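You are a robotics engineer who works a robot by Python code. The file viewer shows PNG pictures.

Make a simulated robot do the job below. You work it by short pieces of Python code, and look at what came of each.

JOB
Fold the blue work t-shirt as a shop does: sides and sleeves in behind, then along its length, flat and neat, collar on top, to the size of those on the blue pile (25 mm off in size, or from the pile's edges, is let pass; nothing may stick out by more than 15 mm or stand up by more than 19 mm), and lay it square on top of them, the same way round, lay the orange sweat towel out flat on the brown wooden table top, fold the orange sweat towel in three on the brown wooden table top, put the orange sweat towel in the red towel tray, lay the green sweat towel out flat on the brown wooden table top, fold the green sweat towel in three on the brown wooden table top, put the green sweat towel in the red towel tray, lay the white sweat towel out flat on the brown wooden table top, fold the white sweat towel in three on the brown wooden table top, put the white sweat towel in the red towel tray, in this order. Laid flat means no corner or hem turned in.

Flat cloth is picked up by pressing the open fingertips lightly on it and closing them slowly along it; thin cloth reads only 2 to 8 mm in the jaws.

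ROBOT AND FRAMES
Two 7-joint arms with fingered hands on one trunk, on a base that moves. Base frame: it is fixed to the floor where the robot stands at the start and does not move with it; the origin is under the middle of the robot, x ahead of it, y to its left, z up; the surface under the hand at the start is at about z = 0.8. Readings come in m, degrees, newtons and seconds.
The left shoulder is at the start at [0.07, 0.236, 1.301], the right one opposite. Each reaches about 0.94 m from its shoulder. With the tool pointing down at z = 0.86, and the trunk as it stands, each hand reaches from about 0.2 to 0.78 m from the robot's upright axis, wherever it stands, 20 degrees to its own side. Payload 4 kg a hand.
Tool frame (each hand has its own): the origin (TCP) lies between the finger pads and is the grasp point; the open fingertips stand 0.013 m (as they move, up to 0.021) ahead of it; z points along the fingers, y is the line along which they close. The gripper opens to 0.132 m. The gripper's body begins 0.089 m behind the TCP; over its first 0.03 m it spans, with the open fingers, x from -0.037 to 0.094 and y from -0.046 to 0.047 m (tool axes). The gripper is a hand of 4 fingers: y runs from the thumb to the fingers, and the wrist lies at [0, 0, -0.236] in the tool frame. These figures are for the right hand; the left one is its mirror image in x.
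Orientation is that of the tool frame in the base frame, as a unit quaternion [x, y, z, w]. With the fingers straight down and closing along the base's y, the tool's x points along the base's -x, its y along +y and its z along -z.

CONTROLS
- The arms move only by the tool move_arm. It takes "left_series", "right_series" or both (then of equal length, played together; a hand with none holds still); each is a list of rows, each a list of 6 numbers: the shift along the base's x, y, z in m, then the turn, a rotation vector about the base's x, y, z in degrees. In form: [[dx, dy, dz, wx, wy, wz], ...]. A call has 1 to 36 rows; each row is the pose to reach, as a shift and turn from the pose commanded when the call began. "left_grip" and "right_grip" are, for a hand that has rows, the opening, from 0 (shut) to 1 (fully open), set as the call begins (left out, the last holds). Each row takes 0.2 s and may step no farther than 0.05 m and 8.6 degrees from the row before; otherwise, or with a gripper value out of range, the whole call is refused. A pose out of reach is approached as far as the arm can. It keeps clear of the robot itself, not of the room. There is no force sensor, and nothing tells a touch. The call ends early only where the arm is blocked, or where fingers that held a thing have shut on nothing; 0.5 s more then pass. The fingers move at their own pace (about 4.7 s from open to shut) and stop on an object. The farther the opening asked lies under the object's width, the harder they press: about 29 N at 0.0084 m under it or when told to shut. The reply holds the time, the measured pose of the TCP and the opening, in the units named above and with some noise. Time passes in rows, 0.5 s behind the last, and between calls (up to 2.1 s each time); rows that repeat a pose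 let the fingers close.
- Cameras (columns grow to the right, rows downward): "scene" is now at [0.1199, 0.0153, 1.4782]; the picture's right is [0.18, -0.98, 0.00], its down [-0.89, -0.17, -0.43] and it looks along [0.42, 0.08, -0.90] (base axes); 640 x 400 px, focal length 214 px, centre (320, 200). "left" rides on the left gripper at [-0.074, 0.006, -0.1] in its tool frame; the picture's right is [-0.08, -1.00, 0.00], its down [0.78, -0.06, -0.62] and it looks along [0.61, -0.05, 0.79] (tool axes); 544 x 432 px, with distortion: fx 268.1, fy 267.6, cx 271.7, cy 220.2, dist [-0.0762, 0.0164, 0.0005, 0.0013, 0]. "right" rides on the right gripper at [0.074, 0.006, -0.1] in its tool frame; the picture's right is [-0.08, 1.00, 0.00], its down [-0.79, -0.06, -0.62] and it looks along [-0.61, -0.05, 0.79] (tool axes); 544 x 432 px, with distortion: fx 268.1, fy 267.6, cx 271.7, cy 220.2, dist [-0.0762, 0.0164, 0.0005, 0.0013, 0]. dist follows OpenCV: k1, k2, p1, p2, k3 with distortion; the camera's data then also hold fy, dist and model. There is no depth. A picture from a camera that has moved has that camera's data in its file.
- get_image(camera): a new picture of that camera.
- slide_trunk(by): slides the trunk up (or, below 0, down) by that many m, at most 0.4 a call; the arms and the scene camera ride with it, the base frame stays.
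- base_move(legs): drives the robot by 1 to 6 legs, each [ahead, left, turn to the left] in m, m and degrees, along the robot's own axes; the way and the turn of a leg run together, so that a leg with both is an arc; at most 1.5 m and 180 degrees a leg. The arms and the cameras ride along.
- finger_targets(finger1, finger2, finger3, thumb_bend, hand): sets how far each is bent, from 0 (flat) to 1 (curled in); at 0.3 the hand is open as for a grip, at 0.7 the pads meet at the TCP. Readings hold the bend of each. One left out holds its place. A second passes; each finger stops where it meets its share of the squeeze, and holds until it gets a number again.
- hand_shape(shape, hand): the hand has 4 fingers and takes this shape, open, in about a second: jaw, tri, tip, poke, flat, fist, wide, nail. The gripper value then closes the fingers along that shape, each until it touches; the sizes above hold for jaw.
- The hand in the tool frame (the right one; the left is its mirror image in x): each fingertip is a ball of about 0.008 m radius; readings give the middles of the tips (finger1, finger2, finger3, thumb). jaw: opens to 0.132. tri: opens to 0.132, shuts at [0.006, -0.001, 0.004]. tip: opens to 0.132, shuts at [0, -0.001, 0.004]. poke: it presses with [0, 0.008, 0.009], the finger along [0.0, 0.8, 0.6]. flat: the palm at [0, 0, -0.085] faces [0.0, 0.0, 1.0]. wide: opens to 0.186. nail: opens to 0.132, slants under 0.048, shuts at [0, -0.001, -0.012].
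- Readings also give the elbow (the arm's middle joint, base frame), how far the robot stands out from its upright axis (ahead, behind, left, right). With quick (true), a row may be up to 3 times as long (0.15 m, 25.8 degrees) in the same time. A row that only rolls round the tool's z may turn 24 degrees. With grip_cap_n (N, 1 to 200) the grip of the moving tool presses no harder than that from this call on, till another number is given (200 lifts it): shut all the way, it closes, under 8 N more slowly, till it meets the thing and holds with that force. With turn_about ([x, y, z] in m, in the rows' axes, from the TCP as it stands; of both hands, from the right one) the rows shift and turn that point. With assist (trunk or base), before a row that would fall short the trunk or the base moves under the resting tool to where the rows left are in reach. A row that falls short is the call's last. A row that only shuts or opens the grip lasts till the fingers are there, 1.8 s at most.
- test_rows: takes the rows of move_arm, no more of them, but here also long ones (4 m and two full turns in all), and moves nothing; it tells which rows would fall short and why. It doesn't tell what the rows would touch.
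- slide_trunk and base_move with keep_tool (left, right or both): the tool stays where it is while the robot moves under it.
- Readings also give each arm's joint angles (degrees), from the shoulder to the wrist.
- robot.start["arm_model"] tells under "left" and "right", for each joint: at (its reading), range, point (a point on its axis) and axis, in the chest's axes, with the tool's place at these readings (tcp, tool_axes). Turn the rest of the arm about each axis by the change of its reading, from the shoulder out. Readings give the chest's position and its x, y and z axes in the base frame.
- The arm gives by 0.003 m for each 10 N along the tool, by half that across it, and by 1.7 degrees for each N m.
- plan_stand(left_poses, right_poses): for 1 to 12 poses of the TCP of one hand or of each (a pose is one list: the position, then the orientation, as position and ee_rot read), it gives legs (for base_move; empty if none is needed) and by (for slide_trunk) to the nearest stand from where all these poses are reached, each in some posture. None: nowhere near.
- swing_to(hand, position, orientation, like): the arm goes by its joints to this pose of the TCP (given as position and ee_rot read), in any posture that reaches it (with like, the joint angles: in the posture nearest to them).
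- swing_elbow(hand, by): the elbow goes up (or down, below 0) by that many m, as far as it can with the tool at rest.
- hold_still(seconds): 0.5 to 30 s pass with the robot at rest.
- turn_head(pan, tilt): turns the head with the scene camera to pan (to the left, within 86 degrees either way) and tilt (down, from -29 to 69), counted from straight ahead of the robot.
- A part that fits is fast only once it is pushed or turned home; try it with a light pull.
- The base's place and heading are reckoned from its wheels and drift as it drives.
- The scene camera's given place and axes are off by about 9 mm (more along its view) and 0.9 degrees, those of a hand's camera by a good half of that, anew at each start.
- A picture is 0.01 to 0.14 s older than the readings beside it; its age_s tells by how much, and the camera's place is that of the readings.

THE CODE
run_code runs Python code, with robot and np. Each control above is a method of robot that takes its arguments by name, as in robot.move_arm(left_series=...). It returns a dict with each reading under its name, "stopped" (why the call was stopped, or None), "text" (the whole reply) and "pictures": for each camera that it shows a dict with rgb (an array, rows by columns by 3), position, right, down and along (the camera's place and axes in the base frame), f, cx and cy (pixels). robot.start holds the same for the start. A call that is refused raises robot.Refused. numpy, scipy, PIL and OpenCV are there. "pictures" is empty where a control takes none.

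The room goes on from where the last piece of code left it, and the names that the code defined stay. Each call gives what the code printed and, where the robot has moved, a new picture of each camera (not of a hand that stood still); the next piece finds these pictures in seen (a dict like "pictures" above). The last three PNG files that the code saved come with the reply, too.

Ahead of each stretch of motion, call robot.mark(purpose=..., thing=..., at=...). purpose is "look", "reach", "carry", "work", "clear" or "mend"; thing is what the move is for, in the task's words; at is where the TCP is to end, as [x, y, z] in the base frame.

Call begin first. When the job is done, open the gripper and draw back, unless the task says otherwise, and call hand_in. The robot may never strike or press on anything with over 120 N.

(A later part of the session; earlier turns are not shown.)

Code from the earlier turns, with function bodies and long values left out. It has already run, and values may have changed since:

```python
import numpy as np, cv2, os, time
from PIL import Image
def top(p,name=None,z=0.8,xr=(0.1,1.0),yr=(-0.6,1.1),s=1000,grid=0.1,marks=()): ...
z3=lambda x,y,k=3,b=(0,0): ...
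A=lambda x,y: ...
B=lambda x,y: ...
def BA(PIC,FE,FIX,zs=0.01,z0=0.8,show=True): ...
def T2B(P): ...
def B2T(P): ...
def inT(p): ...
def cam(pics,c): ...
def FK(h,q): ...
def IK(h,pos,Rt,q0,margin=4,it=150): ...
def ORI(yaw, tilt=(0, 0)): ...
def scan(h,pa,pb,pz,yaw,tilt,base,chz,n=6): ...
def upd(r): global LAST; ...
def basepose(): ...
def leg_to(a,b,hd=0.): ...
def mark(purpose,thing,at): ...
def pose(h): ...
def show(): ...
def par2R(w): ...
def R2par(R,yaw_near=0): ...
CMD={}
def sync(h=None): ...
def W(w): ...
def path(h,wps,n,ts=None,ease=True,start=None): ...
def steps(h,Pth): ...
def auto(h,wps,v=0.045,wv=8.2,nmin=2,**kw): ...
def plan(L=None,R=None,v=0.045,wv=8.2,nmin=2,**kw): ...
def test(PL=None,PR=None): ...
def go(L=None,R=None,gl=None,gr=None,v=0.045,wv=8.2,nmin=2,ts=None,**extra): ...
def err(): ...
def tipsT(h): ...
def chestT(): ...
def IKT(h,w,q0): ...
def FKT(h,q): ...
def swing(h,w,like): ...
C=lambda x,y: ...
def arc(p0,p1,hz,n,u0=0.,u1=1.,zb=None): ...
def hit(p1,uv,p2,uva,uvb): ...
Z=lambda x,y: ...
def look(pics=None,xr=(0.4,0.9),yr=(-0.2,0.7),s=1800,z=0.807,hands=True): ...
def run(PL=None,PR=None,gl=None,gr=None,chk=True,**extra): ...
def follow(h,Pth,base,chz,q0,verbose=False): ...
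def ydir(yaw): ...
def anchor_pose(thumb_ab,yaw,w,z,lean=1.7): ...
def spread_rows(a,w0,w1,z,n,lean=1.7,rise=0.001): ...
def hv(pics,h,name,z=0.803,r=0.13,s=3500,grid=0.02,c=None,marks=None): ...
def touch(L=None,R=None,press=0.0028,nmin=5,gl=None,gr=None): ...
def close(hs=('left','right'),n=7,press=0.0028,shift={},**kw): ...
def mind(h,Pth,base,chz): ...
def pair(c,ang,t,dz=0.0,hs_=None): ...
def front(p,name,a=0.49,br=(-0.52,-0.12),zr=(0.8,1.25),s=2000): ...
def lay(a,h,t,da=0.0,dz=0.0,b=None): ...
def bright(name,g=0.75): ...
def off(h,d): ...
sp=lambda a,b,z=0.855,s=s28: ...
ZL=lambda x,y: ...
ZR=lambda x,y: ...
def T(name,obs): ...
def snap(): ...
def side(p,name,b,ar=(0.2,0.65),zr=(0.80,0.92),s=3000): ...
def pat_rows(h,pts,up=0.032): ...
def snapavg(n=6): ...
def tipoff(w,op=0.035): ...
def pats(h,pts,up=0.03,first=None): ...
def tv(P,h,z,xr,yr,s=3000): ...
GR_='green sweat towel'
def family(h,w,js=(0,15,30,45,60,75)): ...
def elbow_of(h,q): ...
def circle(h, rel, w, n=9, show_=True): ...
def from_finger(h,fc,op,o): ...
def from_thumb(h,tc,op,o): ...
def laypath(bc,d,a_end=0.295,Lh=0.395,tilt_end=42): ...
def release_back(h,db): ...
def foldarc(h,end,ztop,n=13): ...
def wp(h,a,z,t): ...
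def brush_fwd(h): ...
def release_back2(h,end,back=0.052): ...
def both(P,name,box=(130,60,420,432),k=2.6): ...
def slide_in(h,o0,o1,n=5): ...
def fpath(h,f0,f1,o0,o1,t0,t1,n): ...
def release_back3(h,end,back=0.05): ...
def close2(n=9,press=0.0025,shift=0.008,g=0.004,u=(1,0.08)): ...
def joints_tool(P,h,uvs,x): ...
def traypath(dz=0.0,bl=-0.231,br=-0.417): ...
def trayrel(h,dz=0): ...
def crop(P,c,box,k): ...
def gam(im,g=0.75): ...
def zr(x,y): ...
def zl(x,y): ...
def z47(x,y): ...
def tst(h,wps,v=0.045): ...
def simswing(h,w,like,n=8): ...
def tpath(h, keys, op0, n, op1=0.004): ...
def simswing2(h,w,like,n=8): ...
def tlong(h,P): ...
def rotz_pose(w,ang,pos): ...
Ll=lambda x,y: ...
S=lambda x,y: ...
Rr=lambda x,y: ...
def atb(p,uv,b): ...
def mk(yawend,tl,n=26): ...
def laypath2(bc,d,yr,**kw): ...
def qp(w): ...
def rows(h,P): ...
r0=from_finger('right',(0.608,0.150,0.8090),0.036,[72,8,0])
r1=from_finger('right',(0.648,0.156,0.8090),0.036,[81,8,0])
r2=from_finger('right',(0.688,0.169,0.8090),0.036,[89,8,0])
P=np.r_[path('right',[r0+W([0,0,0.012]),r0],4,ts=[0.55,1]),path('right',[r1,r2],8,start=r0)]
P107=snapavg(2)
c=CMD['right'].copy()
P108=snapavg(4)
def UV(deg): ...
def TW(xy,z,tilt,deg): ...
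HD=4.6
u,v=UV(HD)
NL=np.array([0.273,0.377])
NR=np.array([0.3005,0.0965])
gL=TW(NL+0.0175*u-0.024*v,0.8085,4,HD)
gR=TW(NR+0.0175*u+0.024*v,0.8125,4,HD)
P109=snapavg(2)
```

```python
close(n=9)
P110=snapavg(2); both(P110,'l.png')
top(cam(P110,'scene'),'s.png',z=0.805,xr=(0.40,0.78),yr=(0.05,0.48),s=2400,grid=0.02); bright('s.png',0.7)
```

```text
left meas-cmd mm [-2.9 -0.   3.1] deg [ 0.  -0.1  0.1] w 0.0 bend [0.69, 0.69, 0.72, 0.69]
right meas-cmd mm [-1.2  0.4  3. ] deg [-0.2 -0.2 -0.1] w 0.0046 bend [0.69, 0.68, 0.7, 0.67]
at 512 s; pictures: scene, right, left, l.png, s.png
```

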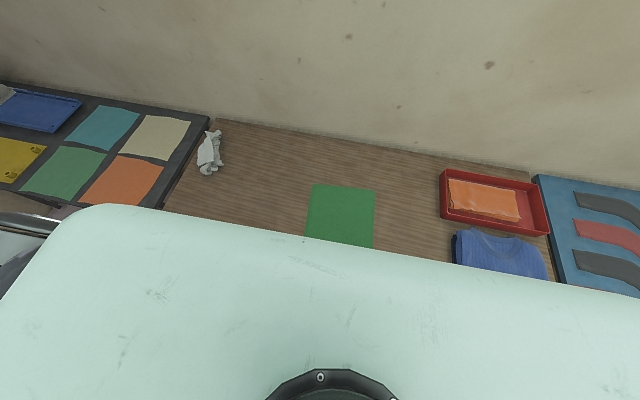

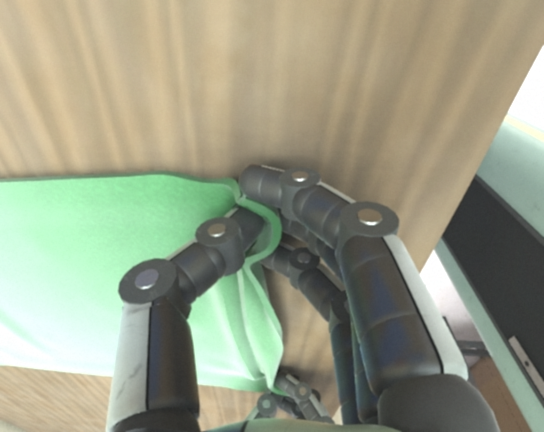

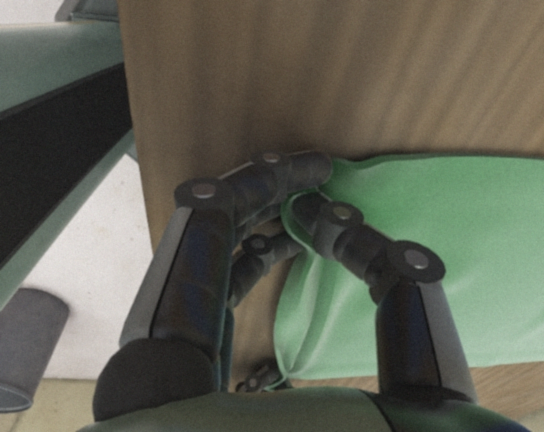

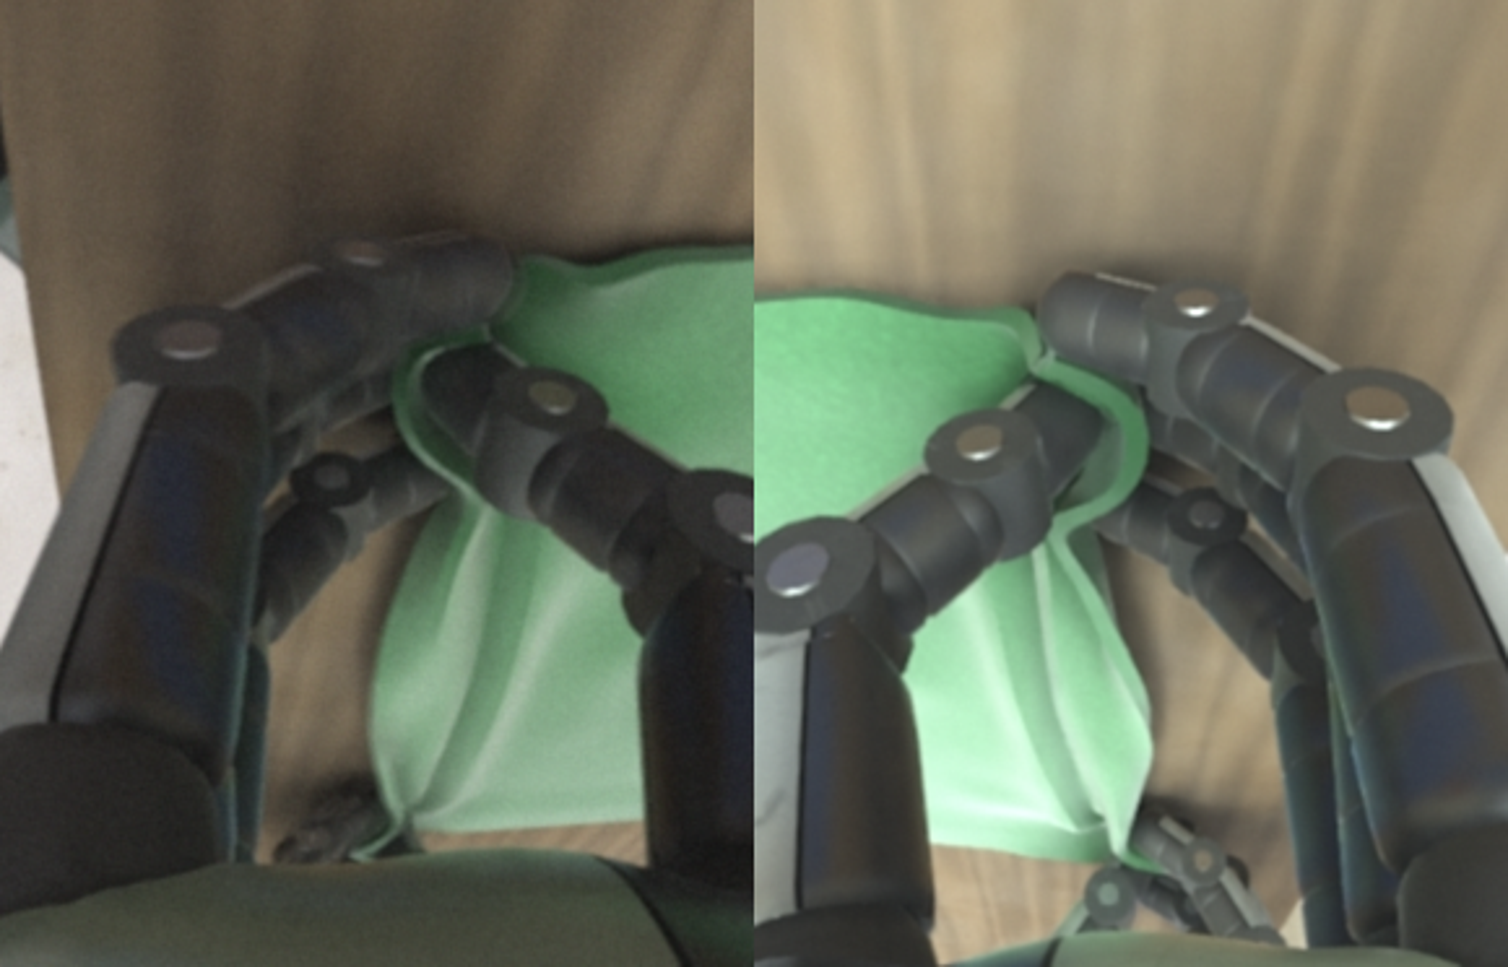

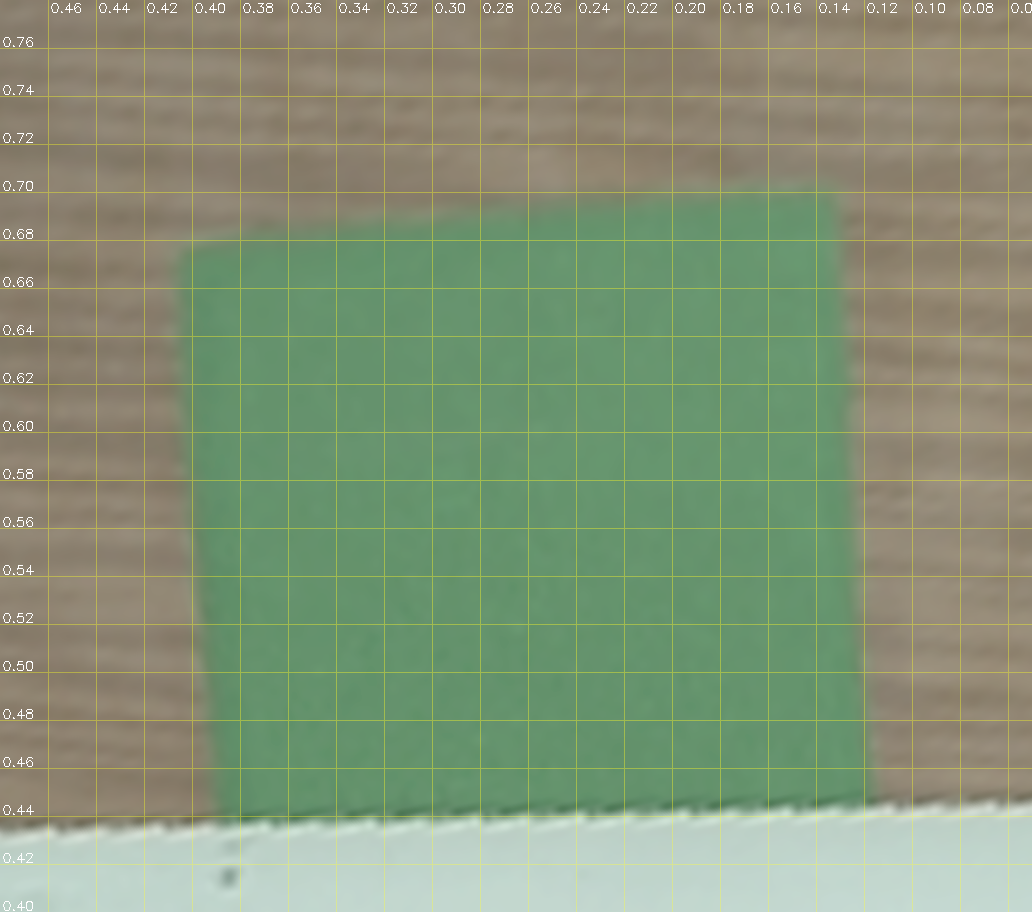

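```python
FL=np.array([0.677,0.407]); FR=np.array([0.703,0.132])
def along(h,F,d):
    p=CMD[h][:2]; return p+u*((F-p)@u-d)
eL=TW(along('left',FL,0.23),0.829,-22,HD); eR=TW(along('right',FR,0.23),0.832,-22,HD); print(eL,eR)
mark('work',GR_,(eL[:3]+eR[:3])/2)
run(foldarc('left',eL,0.915),foldarc('right',eR,0.918)); err()
P111=snapavg(3); both(P111,'b.png',box=(0,60,544,432),k=1.5)
top(cam(P111,'scene'),'s.png',z=0.805,xr=(0.40,0.78),yr=(0.05,0.48),s=2400,grid=0.02); bright('s.png',0.7)
im=np.vstack([gam(side(cam(P111,'left'),None,0.383,ar=(0.30,0.60),zr=(0.79,0.88),s=4000),0.65),side(cam(P111,'right'),None,0.108,ar=(0.30,0.60),zr=(0.79,0.88),s=4000)]); Image.fromarray(im).save('sd.png')
```

```text
[  0.44946538   0.36712051   0.829       94.6        -21.92913533
  -1.76437634] [  0.47206515   0.13438136   0.832       94.6        -21.92913533
  -1.76437634]
left meas-cmd mm [ 1.5 -3.7  1. ] deg [-0.5 -0.2 -0.2] w 0.0 bend [0.77, 0.69, 0.74, 0.69]
right meas-cmd mm [ 1.5  3.1 -0.1] deg [ 0.3 -0.1  0.2] w 0.0 bend [0.77, 0.7, 0.76, 0.67]
at 519 s; pictures: scene, right, left, b.png, s.png, sd.png
```

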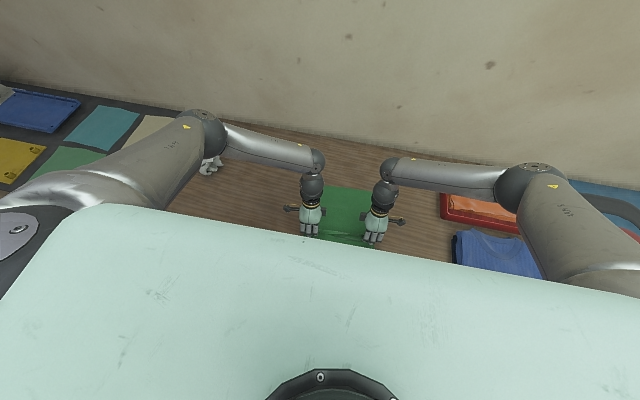

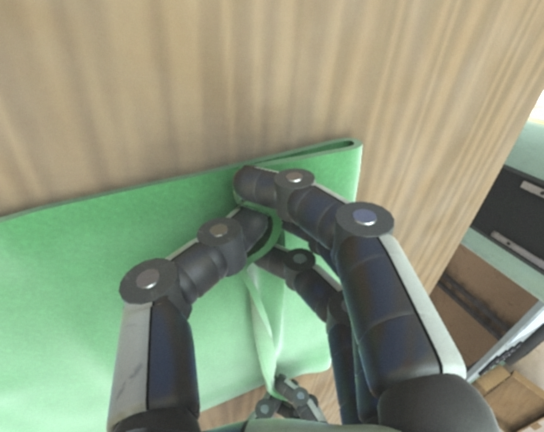

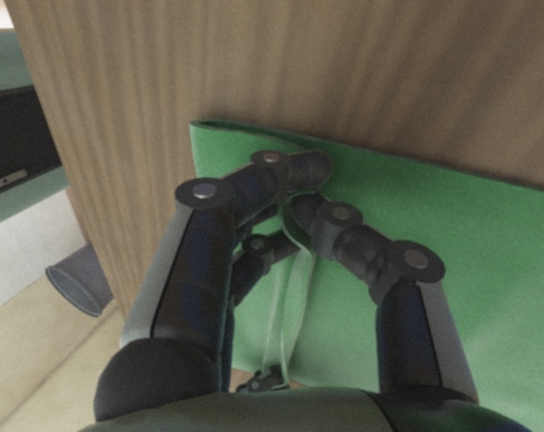

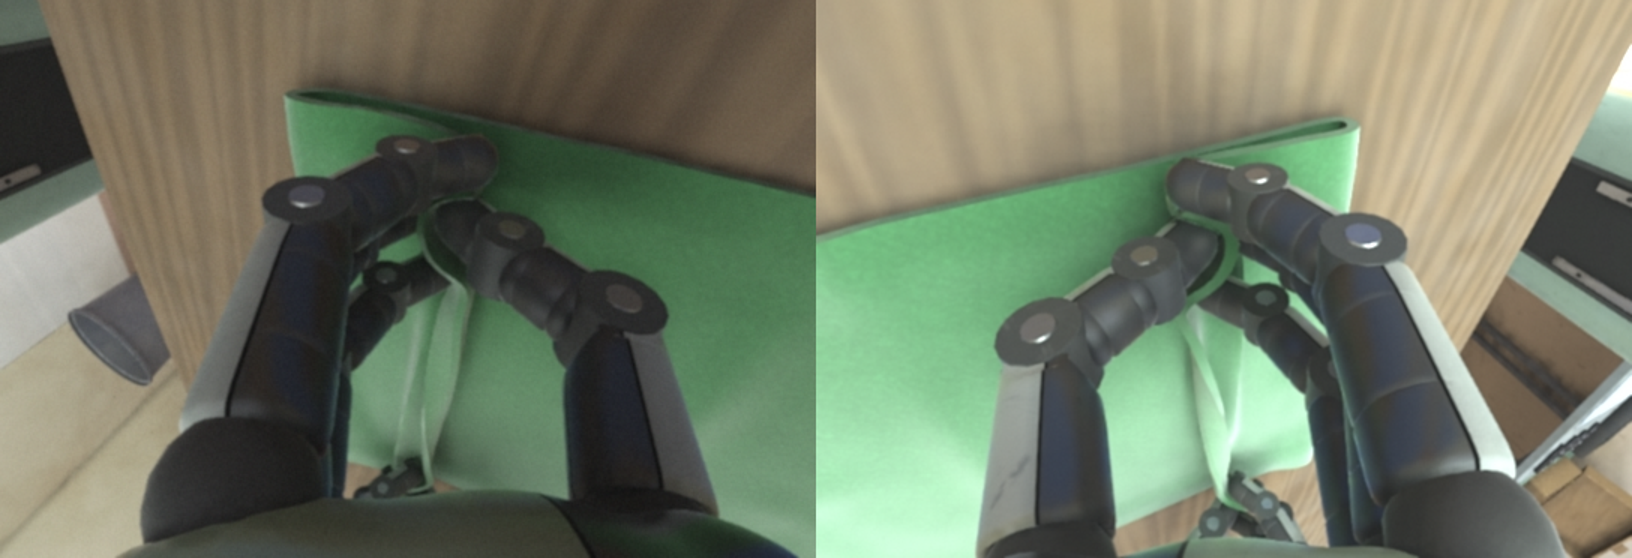

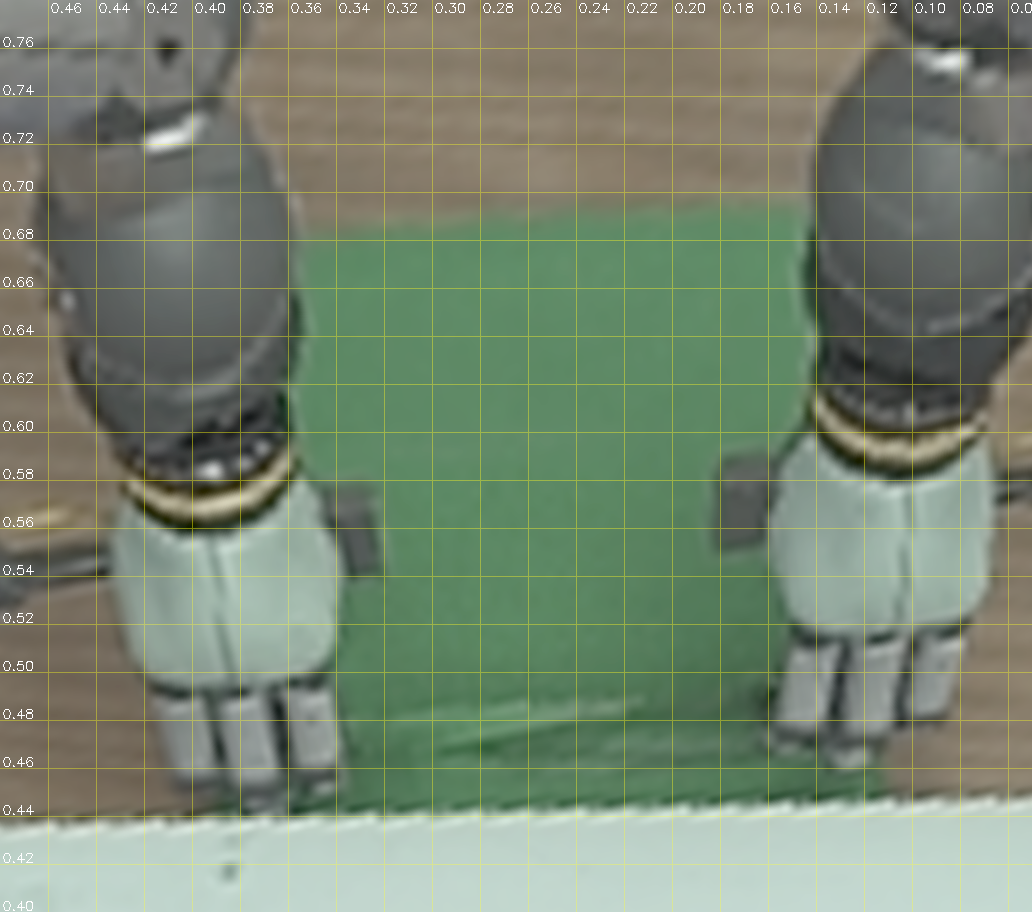

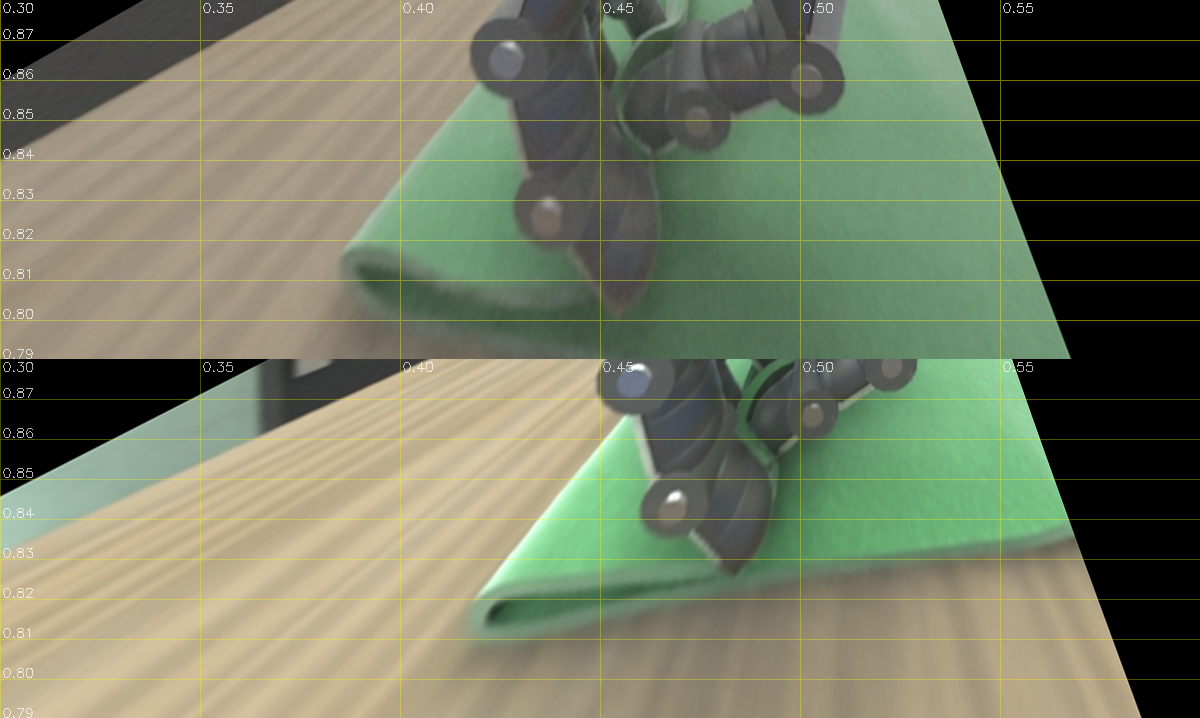

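```python
def inframe(P,c,deg):
    # turn a path given along +a about its start c to heading deg
    P=np.array(P)-c; t=np.radians(deg); M=np.array([[np.cos(t),-np.sin(t)],[np.sin(t),np.cos(t)]])
    P[:,:2]=P[:,:2]@M.T; P[:,4:6]=P[:,4:6]@M.T; return P+c
def brush2(h,deg):
    c=CMD[h].copy(); P=brush_fwd(h); P[:,1]=c[1]; return inframe(P,c,deg)
PL=brush2('left',HD); PR=brush2('right',HD)
FL=np.array([0.676,0.407]); FR=np.array([0.698,0.130])
fL=TW(FL-0.0175*u-0.027*v,0.868,-4,HD); fR=TW(FR-0.0175*u+0.027*v,0.870,-4,HD)
PL=np.r_[PL[:8],path('left',[PL[8]+W([0.01,0,-0.002]),fL],5,start=PL[7],ease=False)]
PR=np.r_[PR[:8],path('right',[PR[8]+W([0.01,0,-0.002]),fR],5,start=PR[7],ease=False)]
print(np.round(PL,3))
run(PL,PR,gl=0.042,gr=0.042); show()
P112=snapavg(3); both(P112,'b.png',box=(0,0,544,432),k=1.5)
top(cam(P112,'scene'),'s.png',z=0.81,xr=(0.40,0.78),yr=(0.05,0.48),s=2400,grid=0.02); bright('s.png',0.7)
Image.fromarray(np.hstack([tv(P112,'left',0.803,(0.50,0.74),(0.24,0.44)),tv(P112,'right',0.807,(0.50,0.74),(0.08,0.28))])).save('t2.png')
```

```text
[[  0.451   0.367   0.83   94.6   -17.942  -1.444]
 [  0.456   0.368   0.83   94.6   -13.955  -1.123]
 [  0.465   0.368   0.829  94.6    -9.968  -0.802]
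 [  0.481   0.37    0.828  94.6    -6.977  -0.561]
 [  0.501   0.371   0.828  94.6    -4.984  -0.401]
 [  0.521   0.373   0.828  94.6    -3.987  -0.321]
 [  0.539   0.374   0.831  94.6    -3.987  -0.321]
 [  0.553   0.375   0.849  94.6    -3.987  -0.321]
 [  0.566   0.376   0.871  94.6    -3.987  -0.321]
 [  0.584   0.376   0.872  94.6    -3.987  -0.321]
 [  0.606   0.377   0.872  94.6    -3.987  -0.321]
 [  0.631   0.378   0.87   94.6    -3.987  -0.321]
 [  0.661   0.379   0.868  94.6    -3.987  -0.321]]
left [0.6601 0.3787 0.8684] y [-0.99 -0.08  0.07] z [-0.07 -0.   -1.  ] w 0.0427 jaw [71.6, 10.3, -111.7, 57.8, -61.9, 0.2, -36.4] elb [0.5  0.55 1.33]
right [0.6779 0.1554 0.8698] y [-0.99 -0.08  0.07] z [-0.07 -0.01 -1.  ] w 0.0434 jaw [70.3, 12.2, -107.9, 54.4, -64.0, -0.9, -48.8] elb [ 0.51 -0.    1.32]
base [0.1073 0.2693 1.2572] chest 1.4489 t 522.5
at 523 s; pictures: scene, right, left, s.png, t.png, t2.png
```

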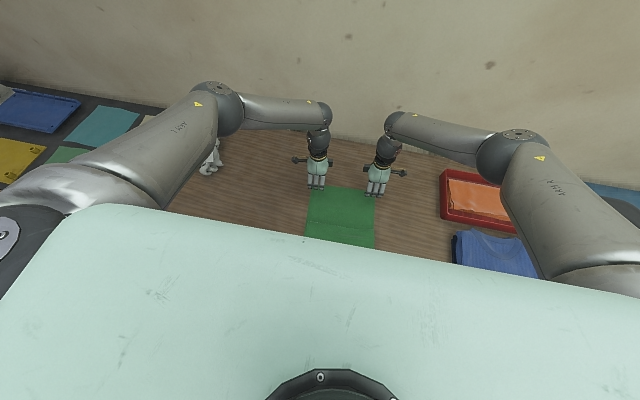

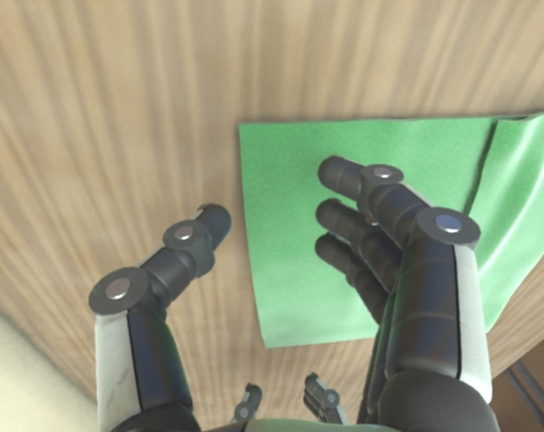

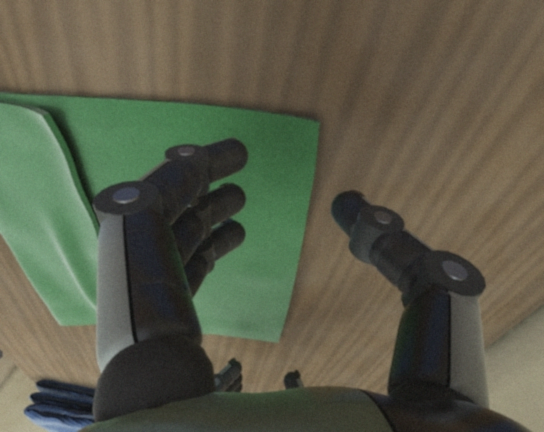

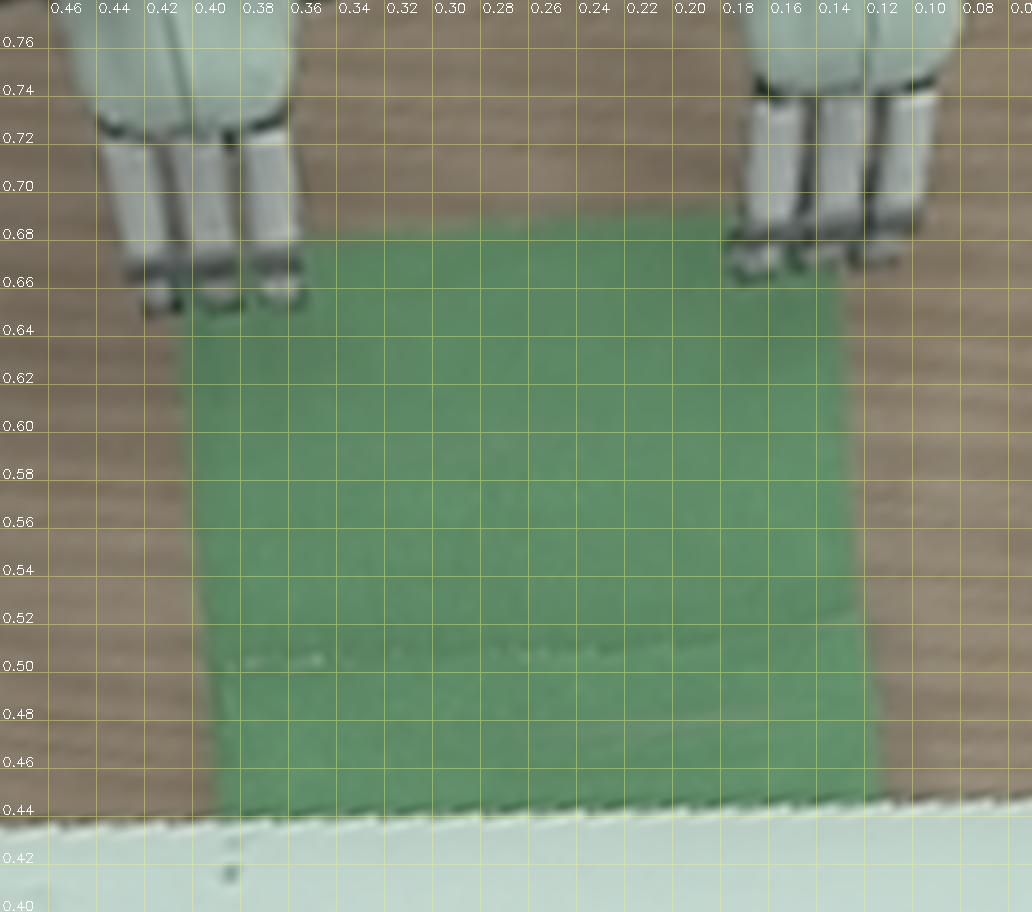

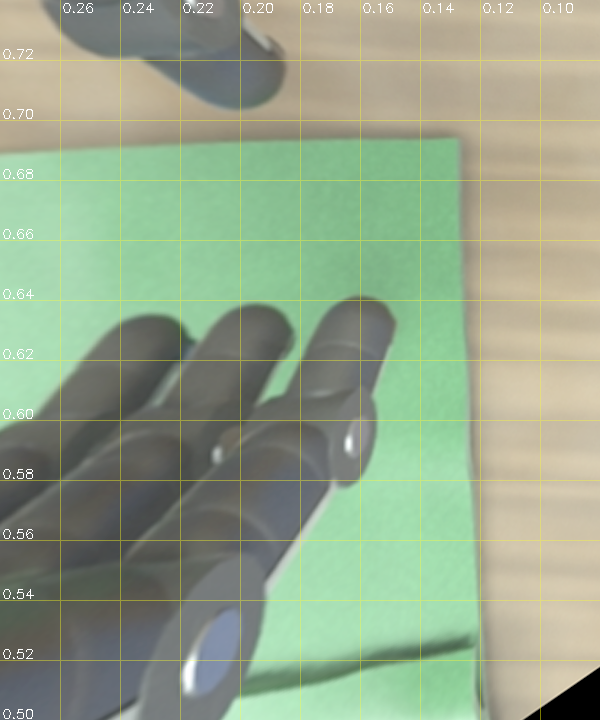

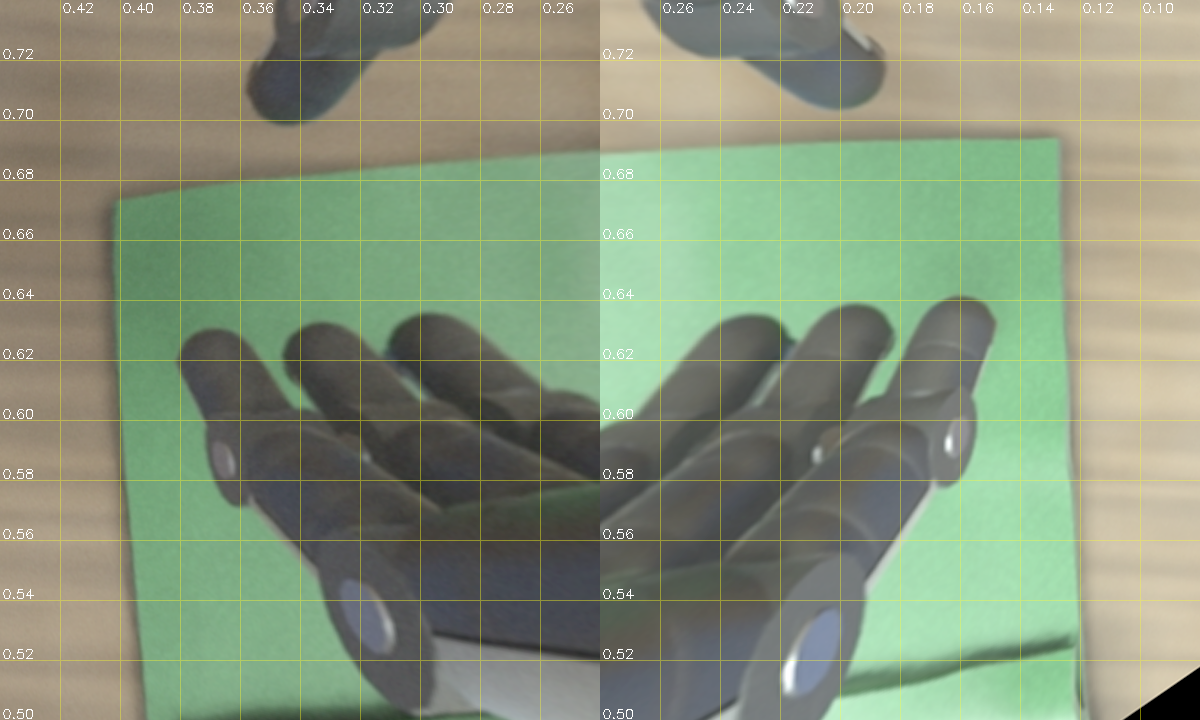

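```python
Image.fromarray(np.hstack([gam(crop(P112,'left',(0,70,160,350),4),0.6),crop(P112,'right',(384,70,544,350),4)])).save('b.png')
```

```text
at 523 s; pictures: b.png
```

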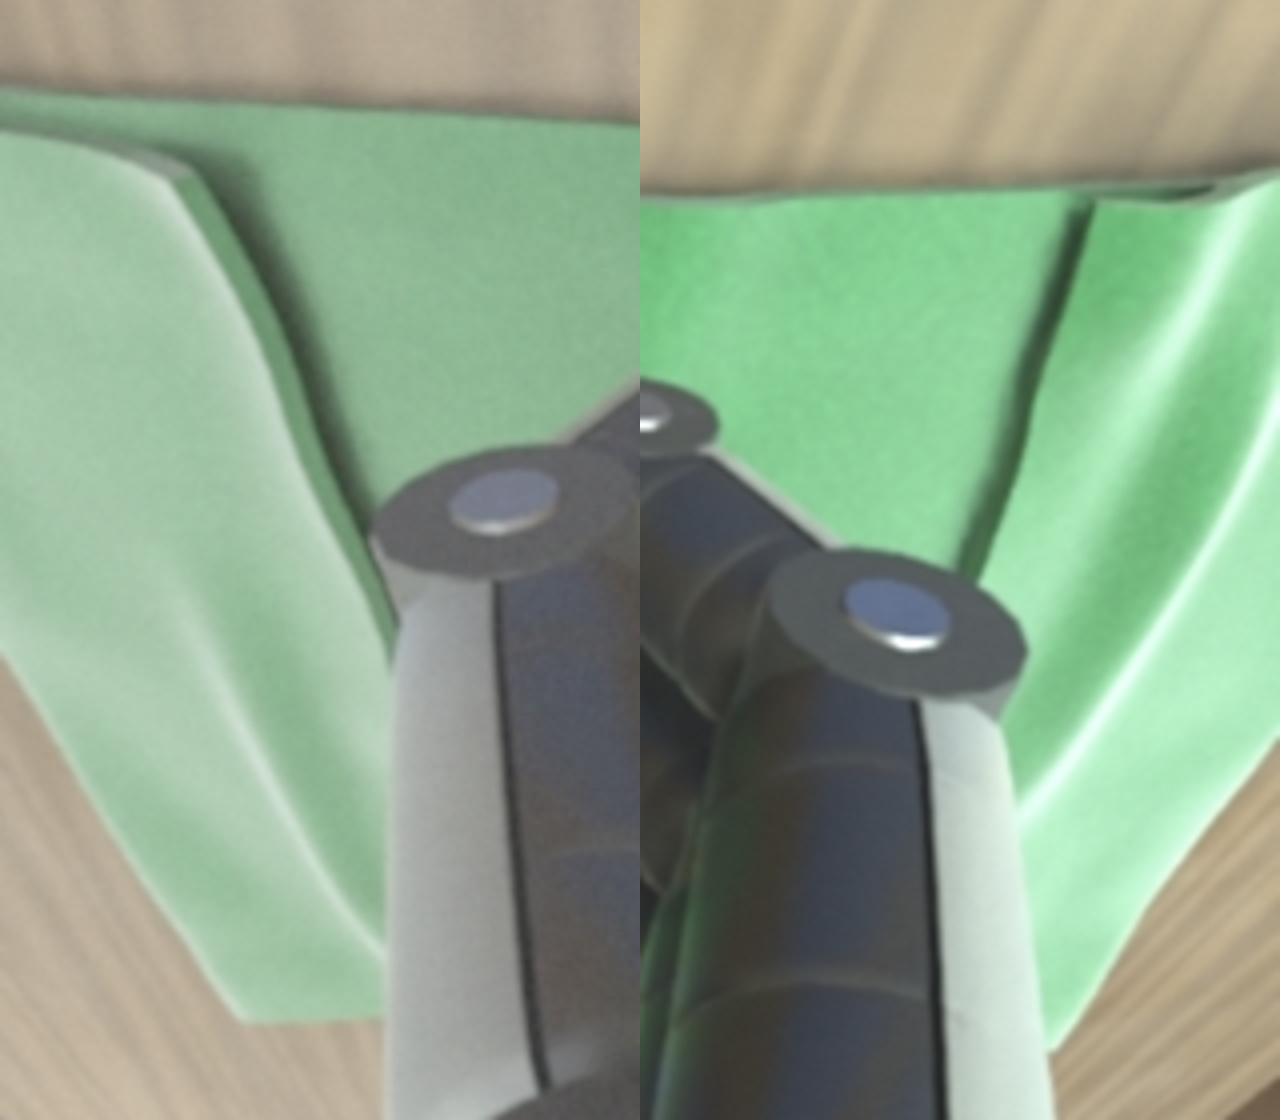

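```python
FL=np.array([0.6745,0.401]); FR=np.array([0.6945,0.127])
gL=TW(FL-0.0175*u-0.026*v,0.8105,-4,HD); gR=TW(FR-0.0175*u+0.026*v,0.8125,-4,HD)
mark('reach',GR_,(gL[:3]+gR[:3])/2)
go([gL+W([0,0,0.012]),gL],[gR+W([0,0,0.012]),gR],v=0.02,nmin=5,ts=[0.6,1]); err()
P113=snapavg(2); both(P113,'l.png')
```

```text
left meas-cmd mm [-0.3 -0.2  1.8] deg [ 0.3 -0.1 -0.1] w 0.0427 bend [0.57, 0.57, 0.57, 0.57]
right meas-cmd mm [ 1.5 -0.1  4.3] deg [-0.1 -0.4 -0.3] w 0.0434 bend [0.57, 0.57, 0.57, 0.57]
at 524 s; pictures: scene, right, left, l.png
```

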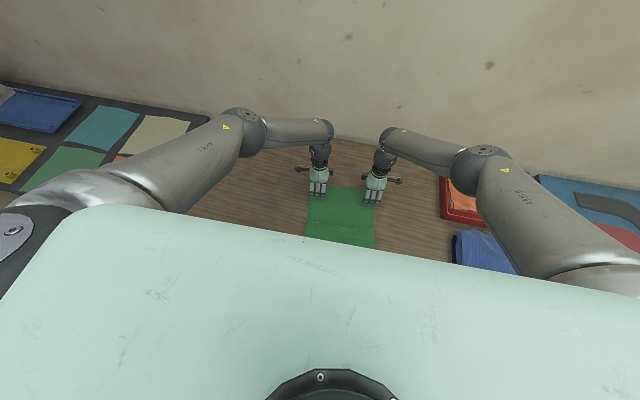

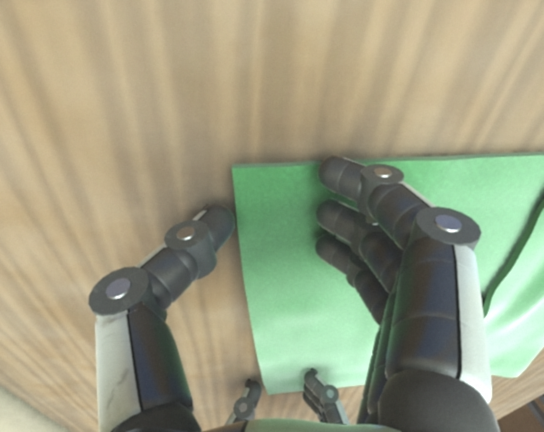

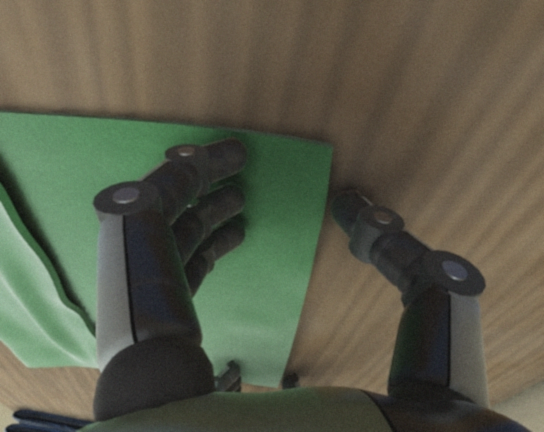

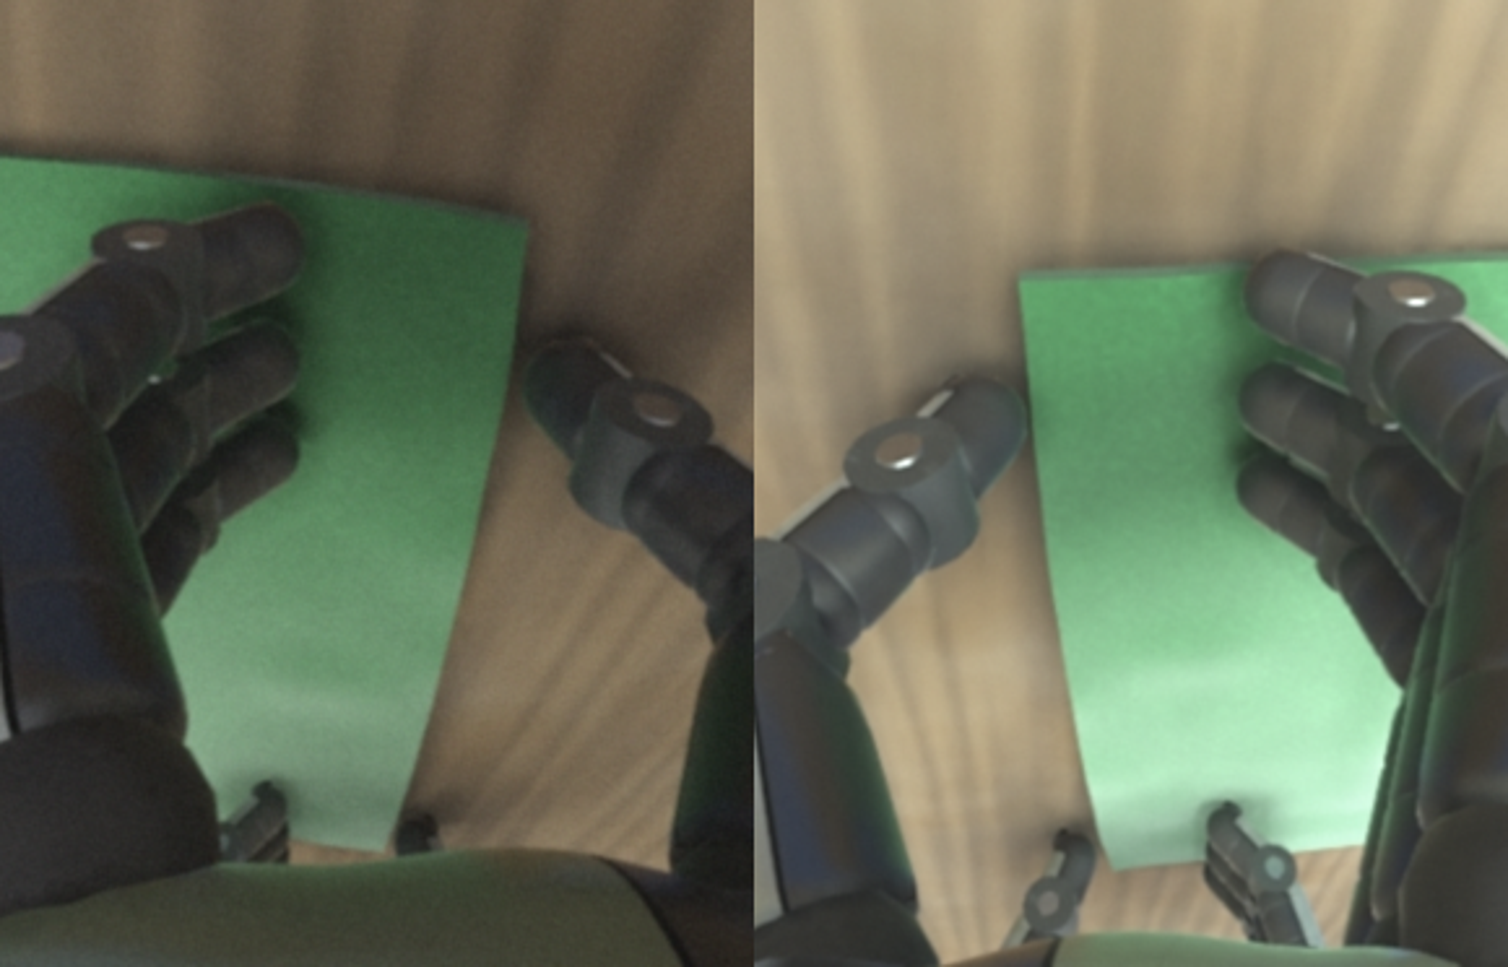

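```python
close(n=9)
P114=snapavg(3); both(P114,'b.png',box=(0,60,544,432),k=1.5)
top(cam(P114,'scene'),'s.png',z=0.81,xr=(0.40,0.78),yr=(0.05,0.48),s=2400,grid=0.02); bright('s.png',0.7)
```

```text
left meas-cmd mm [-1.4 -1.1  3.8] deg [ 0.2  0.2 -0.1] w 0.0 bend [0.7, 0.68, 0.7, 0.68]
right meas-cmd mm [-1.9  0.7  3.6] deg [-0.1  0.3 -0.1] w 0.008 bend [0.71, 0.69, 0.69, 0.66]
at 527 s; pictures: scene, right, left, b.png, s.png
```

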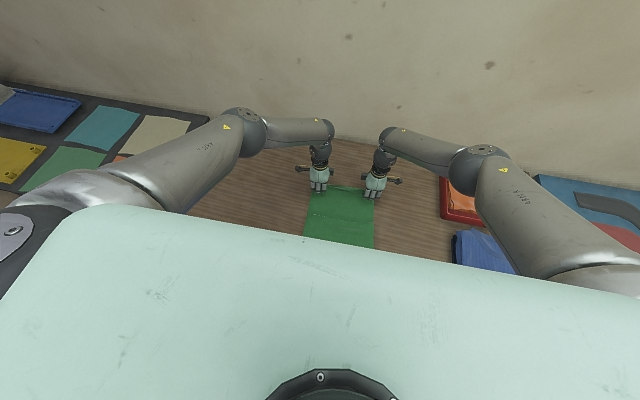

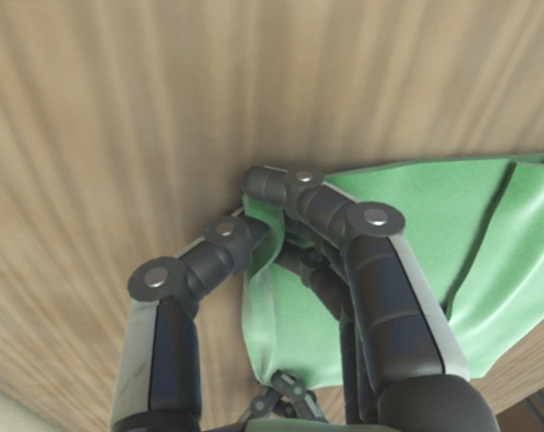

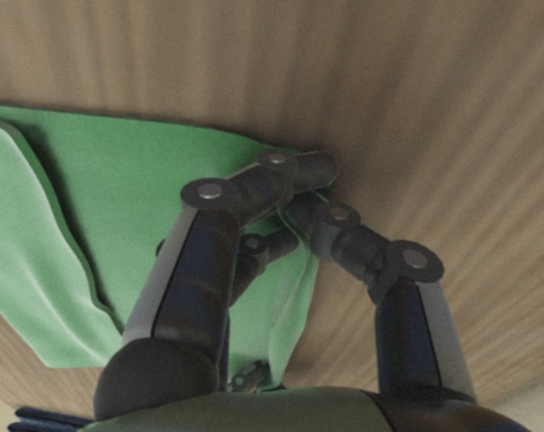

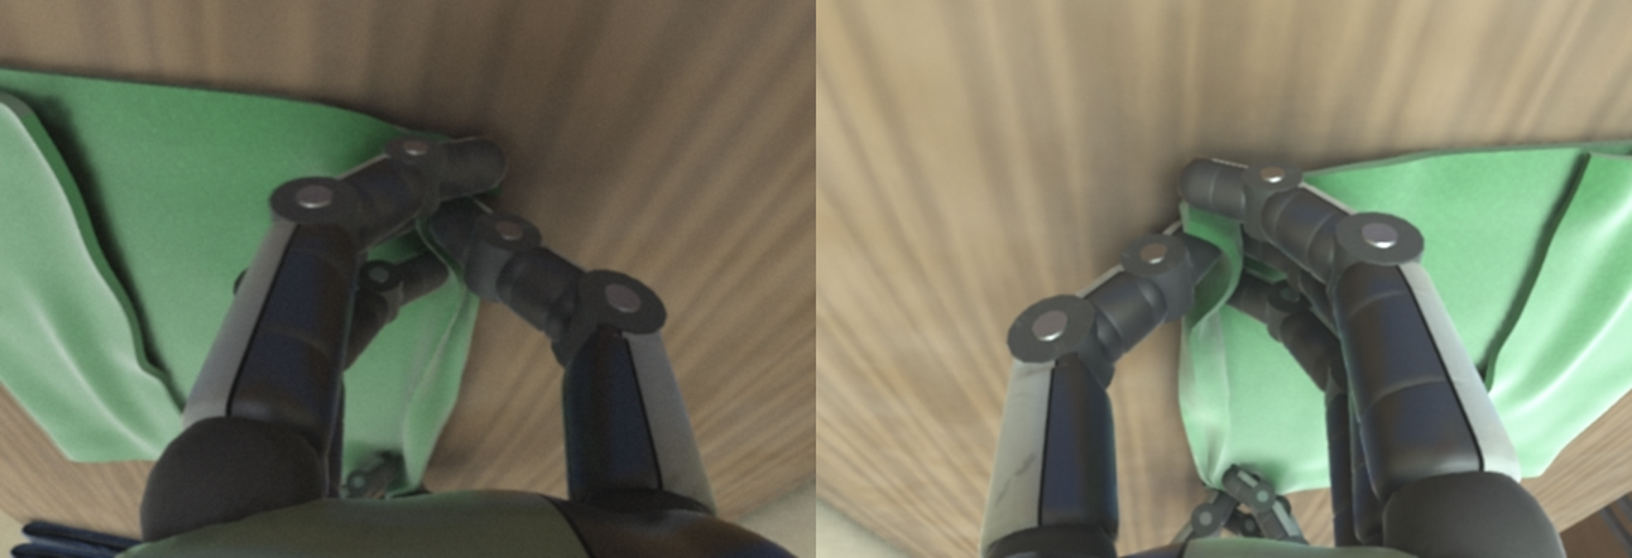

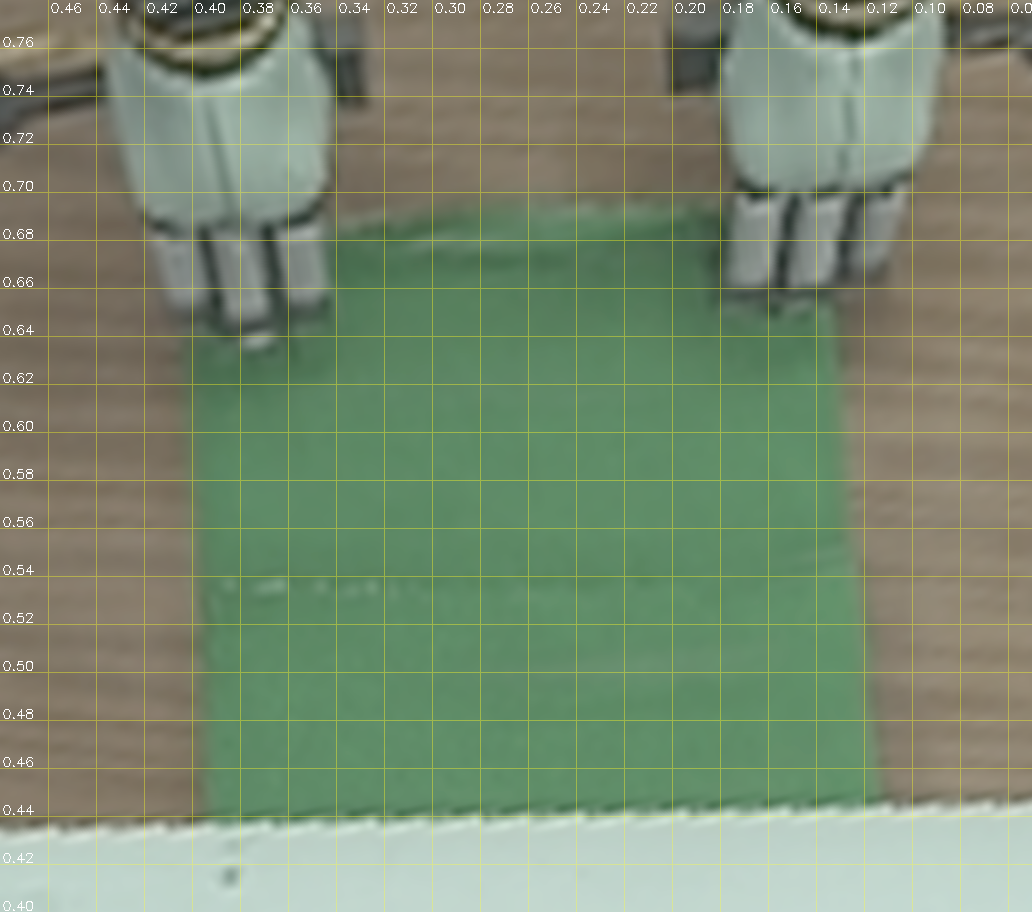

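```python
AL=np.array([0.4175,0.394]); AR=np.array([0.4435,0.115]); HD=4.4; u,v=UV(HD)
eL=TW(along('left',AL,-0.062),0.848,35,HD); eR=TW(along('right',AR,-0.062),0.851,35,HD); print(eL,eR)
mark('work',GR_,(eL[:3]+eR[:3])/2)
PL=foldarc('left',eL,0.925); PR=foldarc('right',eR,0.928)
r=test(PL,PR)
if r['text'].startswith('every'):
    run(PL,PR); show(); err()
    P115=snapavg(3); both(P115,'b.png',box=(0,30,544,432),k=1.5)
    top(cam(P115,'scene'),'s.png',z=0.815,xr=(0.40,0.78),yr=(0.05,0.48),s=2400,grid=0.02); bright('s.png',0.7)
    im=np.vstack([gam(side(cam(P115,'left'),None,0.398,ar=(0.38,0.68),zr=(0.79,0.88),s=4000),0.65),side(cam(P115,'right'),None,0.121,ar=(0.38,0.68),zr=(0.79,0.88),s=4000)]); Image.fromarray(im).save('sd.png')
```

```text
[ 0.48229384  0.36007258  0.848      94.4        34.89684633  2.68516598] [ 0.5038867   0.13834853  0.851      94.4        34.89684633  2.68516598]
13 rows: every row is in reach
left fingertips at the last pose, as now bent (base frame): [[0.39, 0.483, 0.855], [0.384, 0.456, 0.837], [0.399, 0.437, 0.846], [0.397, 0.461, 0.851]]
right fingertips at the last pose, as now bent (base frame): [[0.471, 0.226, 0.855], [0.455, 0.245, 0.841], [0.453, 0.269, 0.846], [0.469, 0.25, 0.854]]
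left [0.482  0.3585 0.8489] y [-0.81 -0.06 -0.58] z [ 0.57  0.04 -0.82] w 0.0 jaw [61.5, 13.2, -130.3, 105.0, -51.2, -73.5, 2.3] elb [0.47 0.57 1.27]
right [0.5025 0.1401 0.8508] y [-0.82 -0.07 -0.57] z [ 0.57  0.05 -0.82] w 0.0 jaw [68.9, 24.7, -145.1, 111.1, -1.2, -68.8, -43.4] elb [ 0.48 -0.09  1.31]
base [0.1073 0.2693 1.2572] chest 1.4486 t 530.4
left meas-cmd mm [-0.3 -1.5  0.9] deg [-0.  -0.2 -0.1] w 0.0 bend [0.78, 0.67, 0.74, 0.7]
right meas-cmd mm [-1.4  1.8 -0.2] deg [-0.   0.   0.1] w 0.0 bend [0.77, 0.69, 0.73, 0.69]
at 530 s; pictures: scene, right, left, b.png, s.png, sd.png
```

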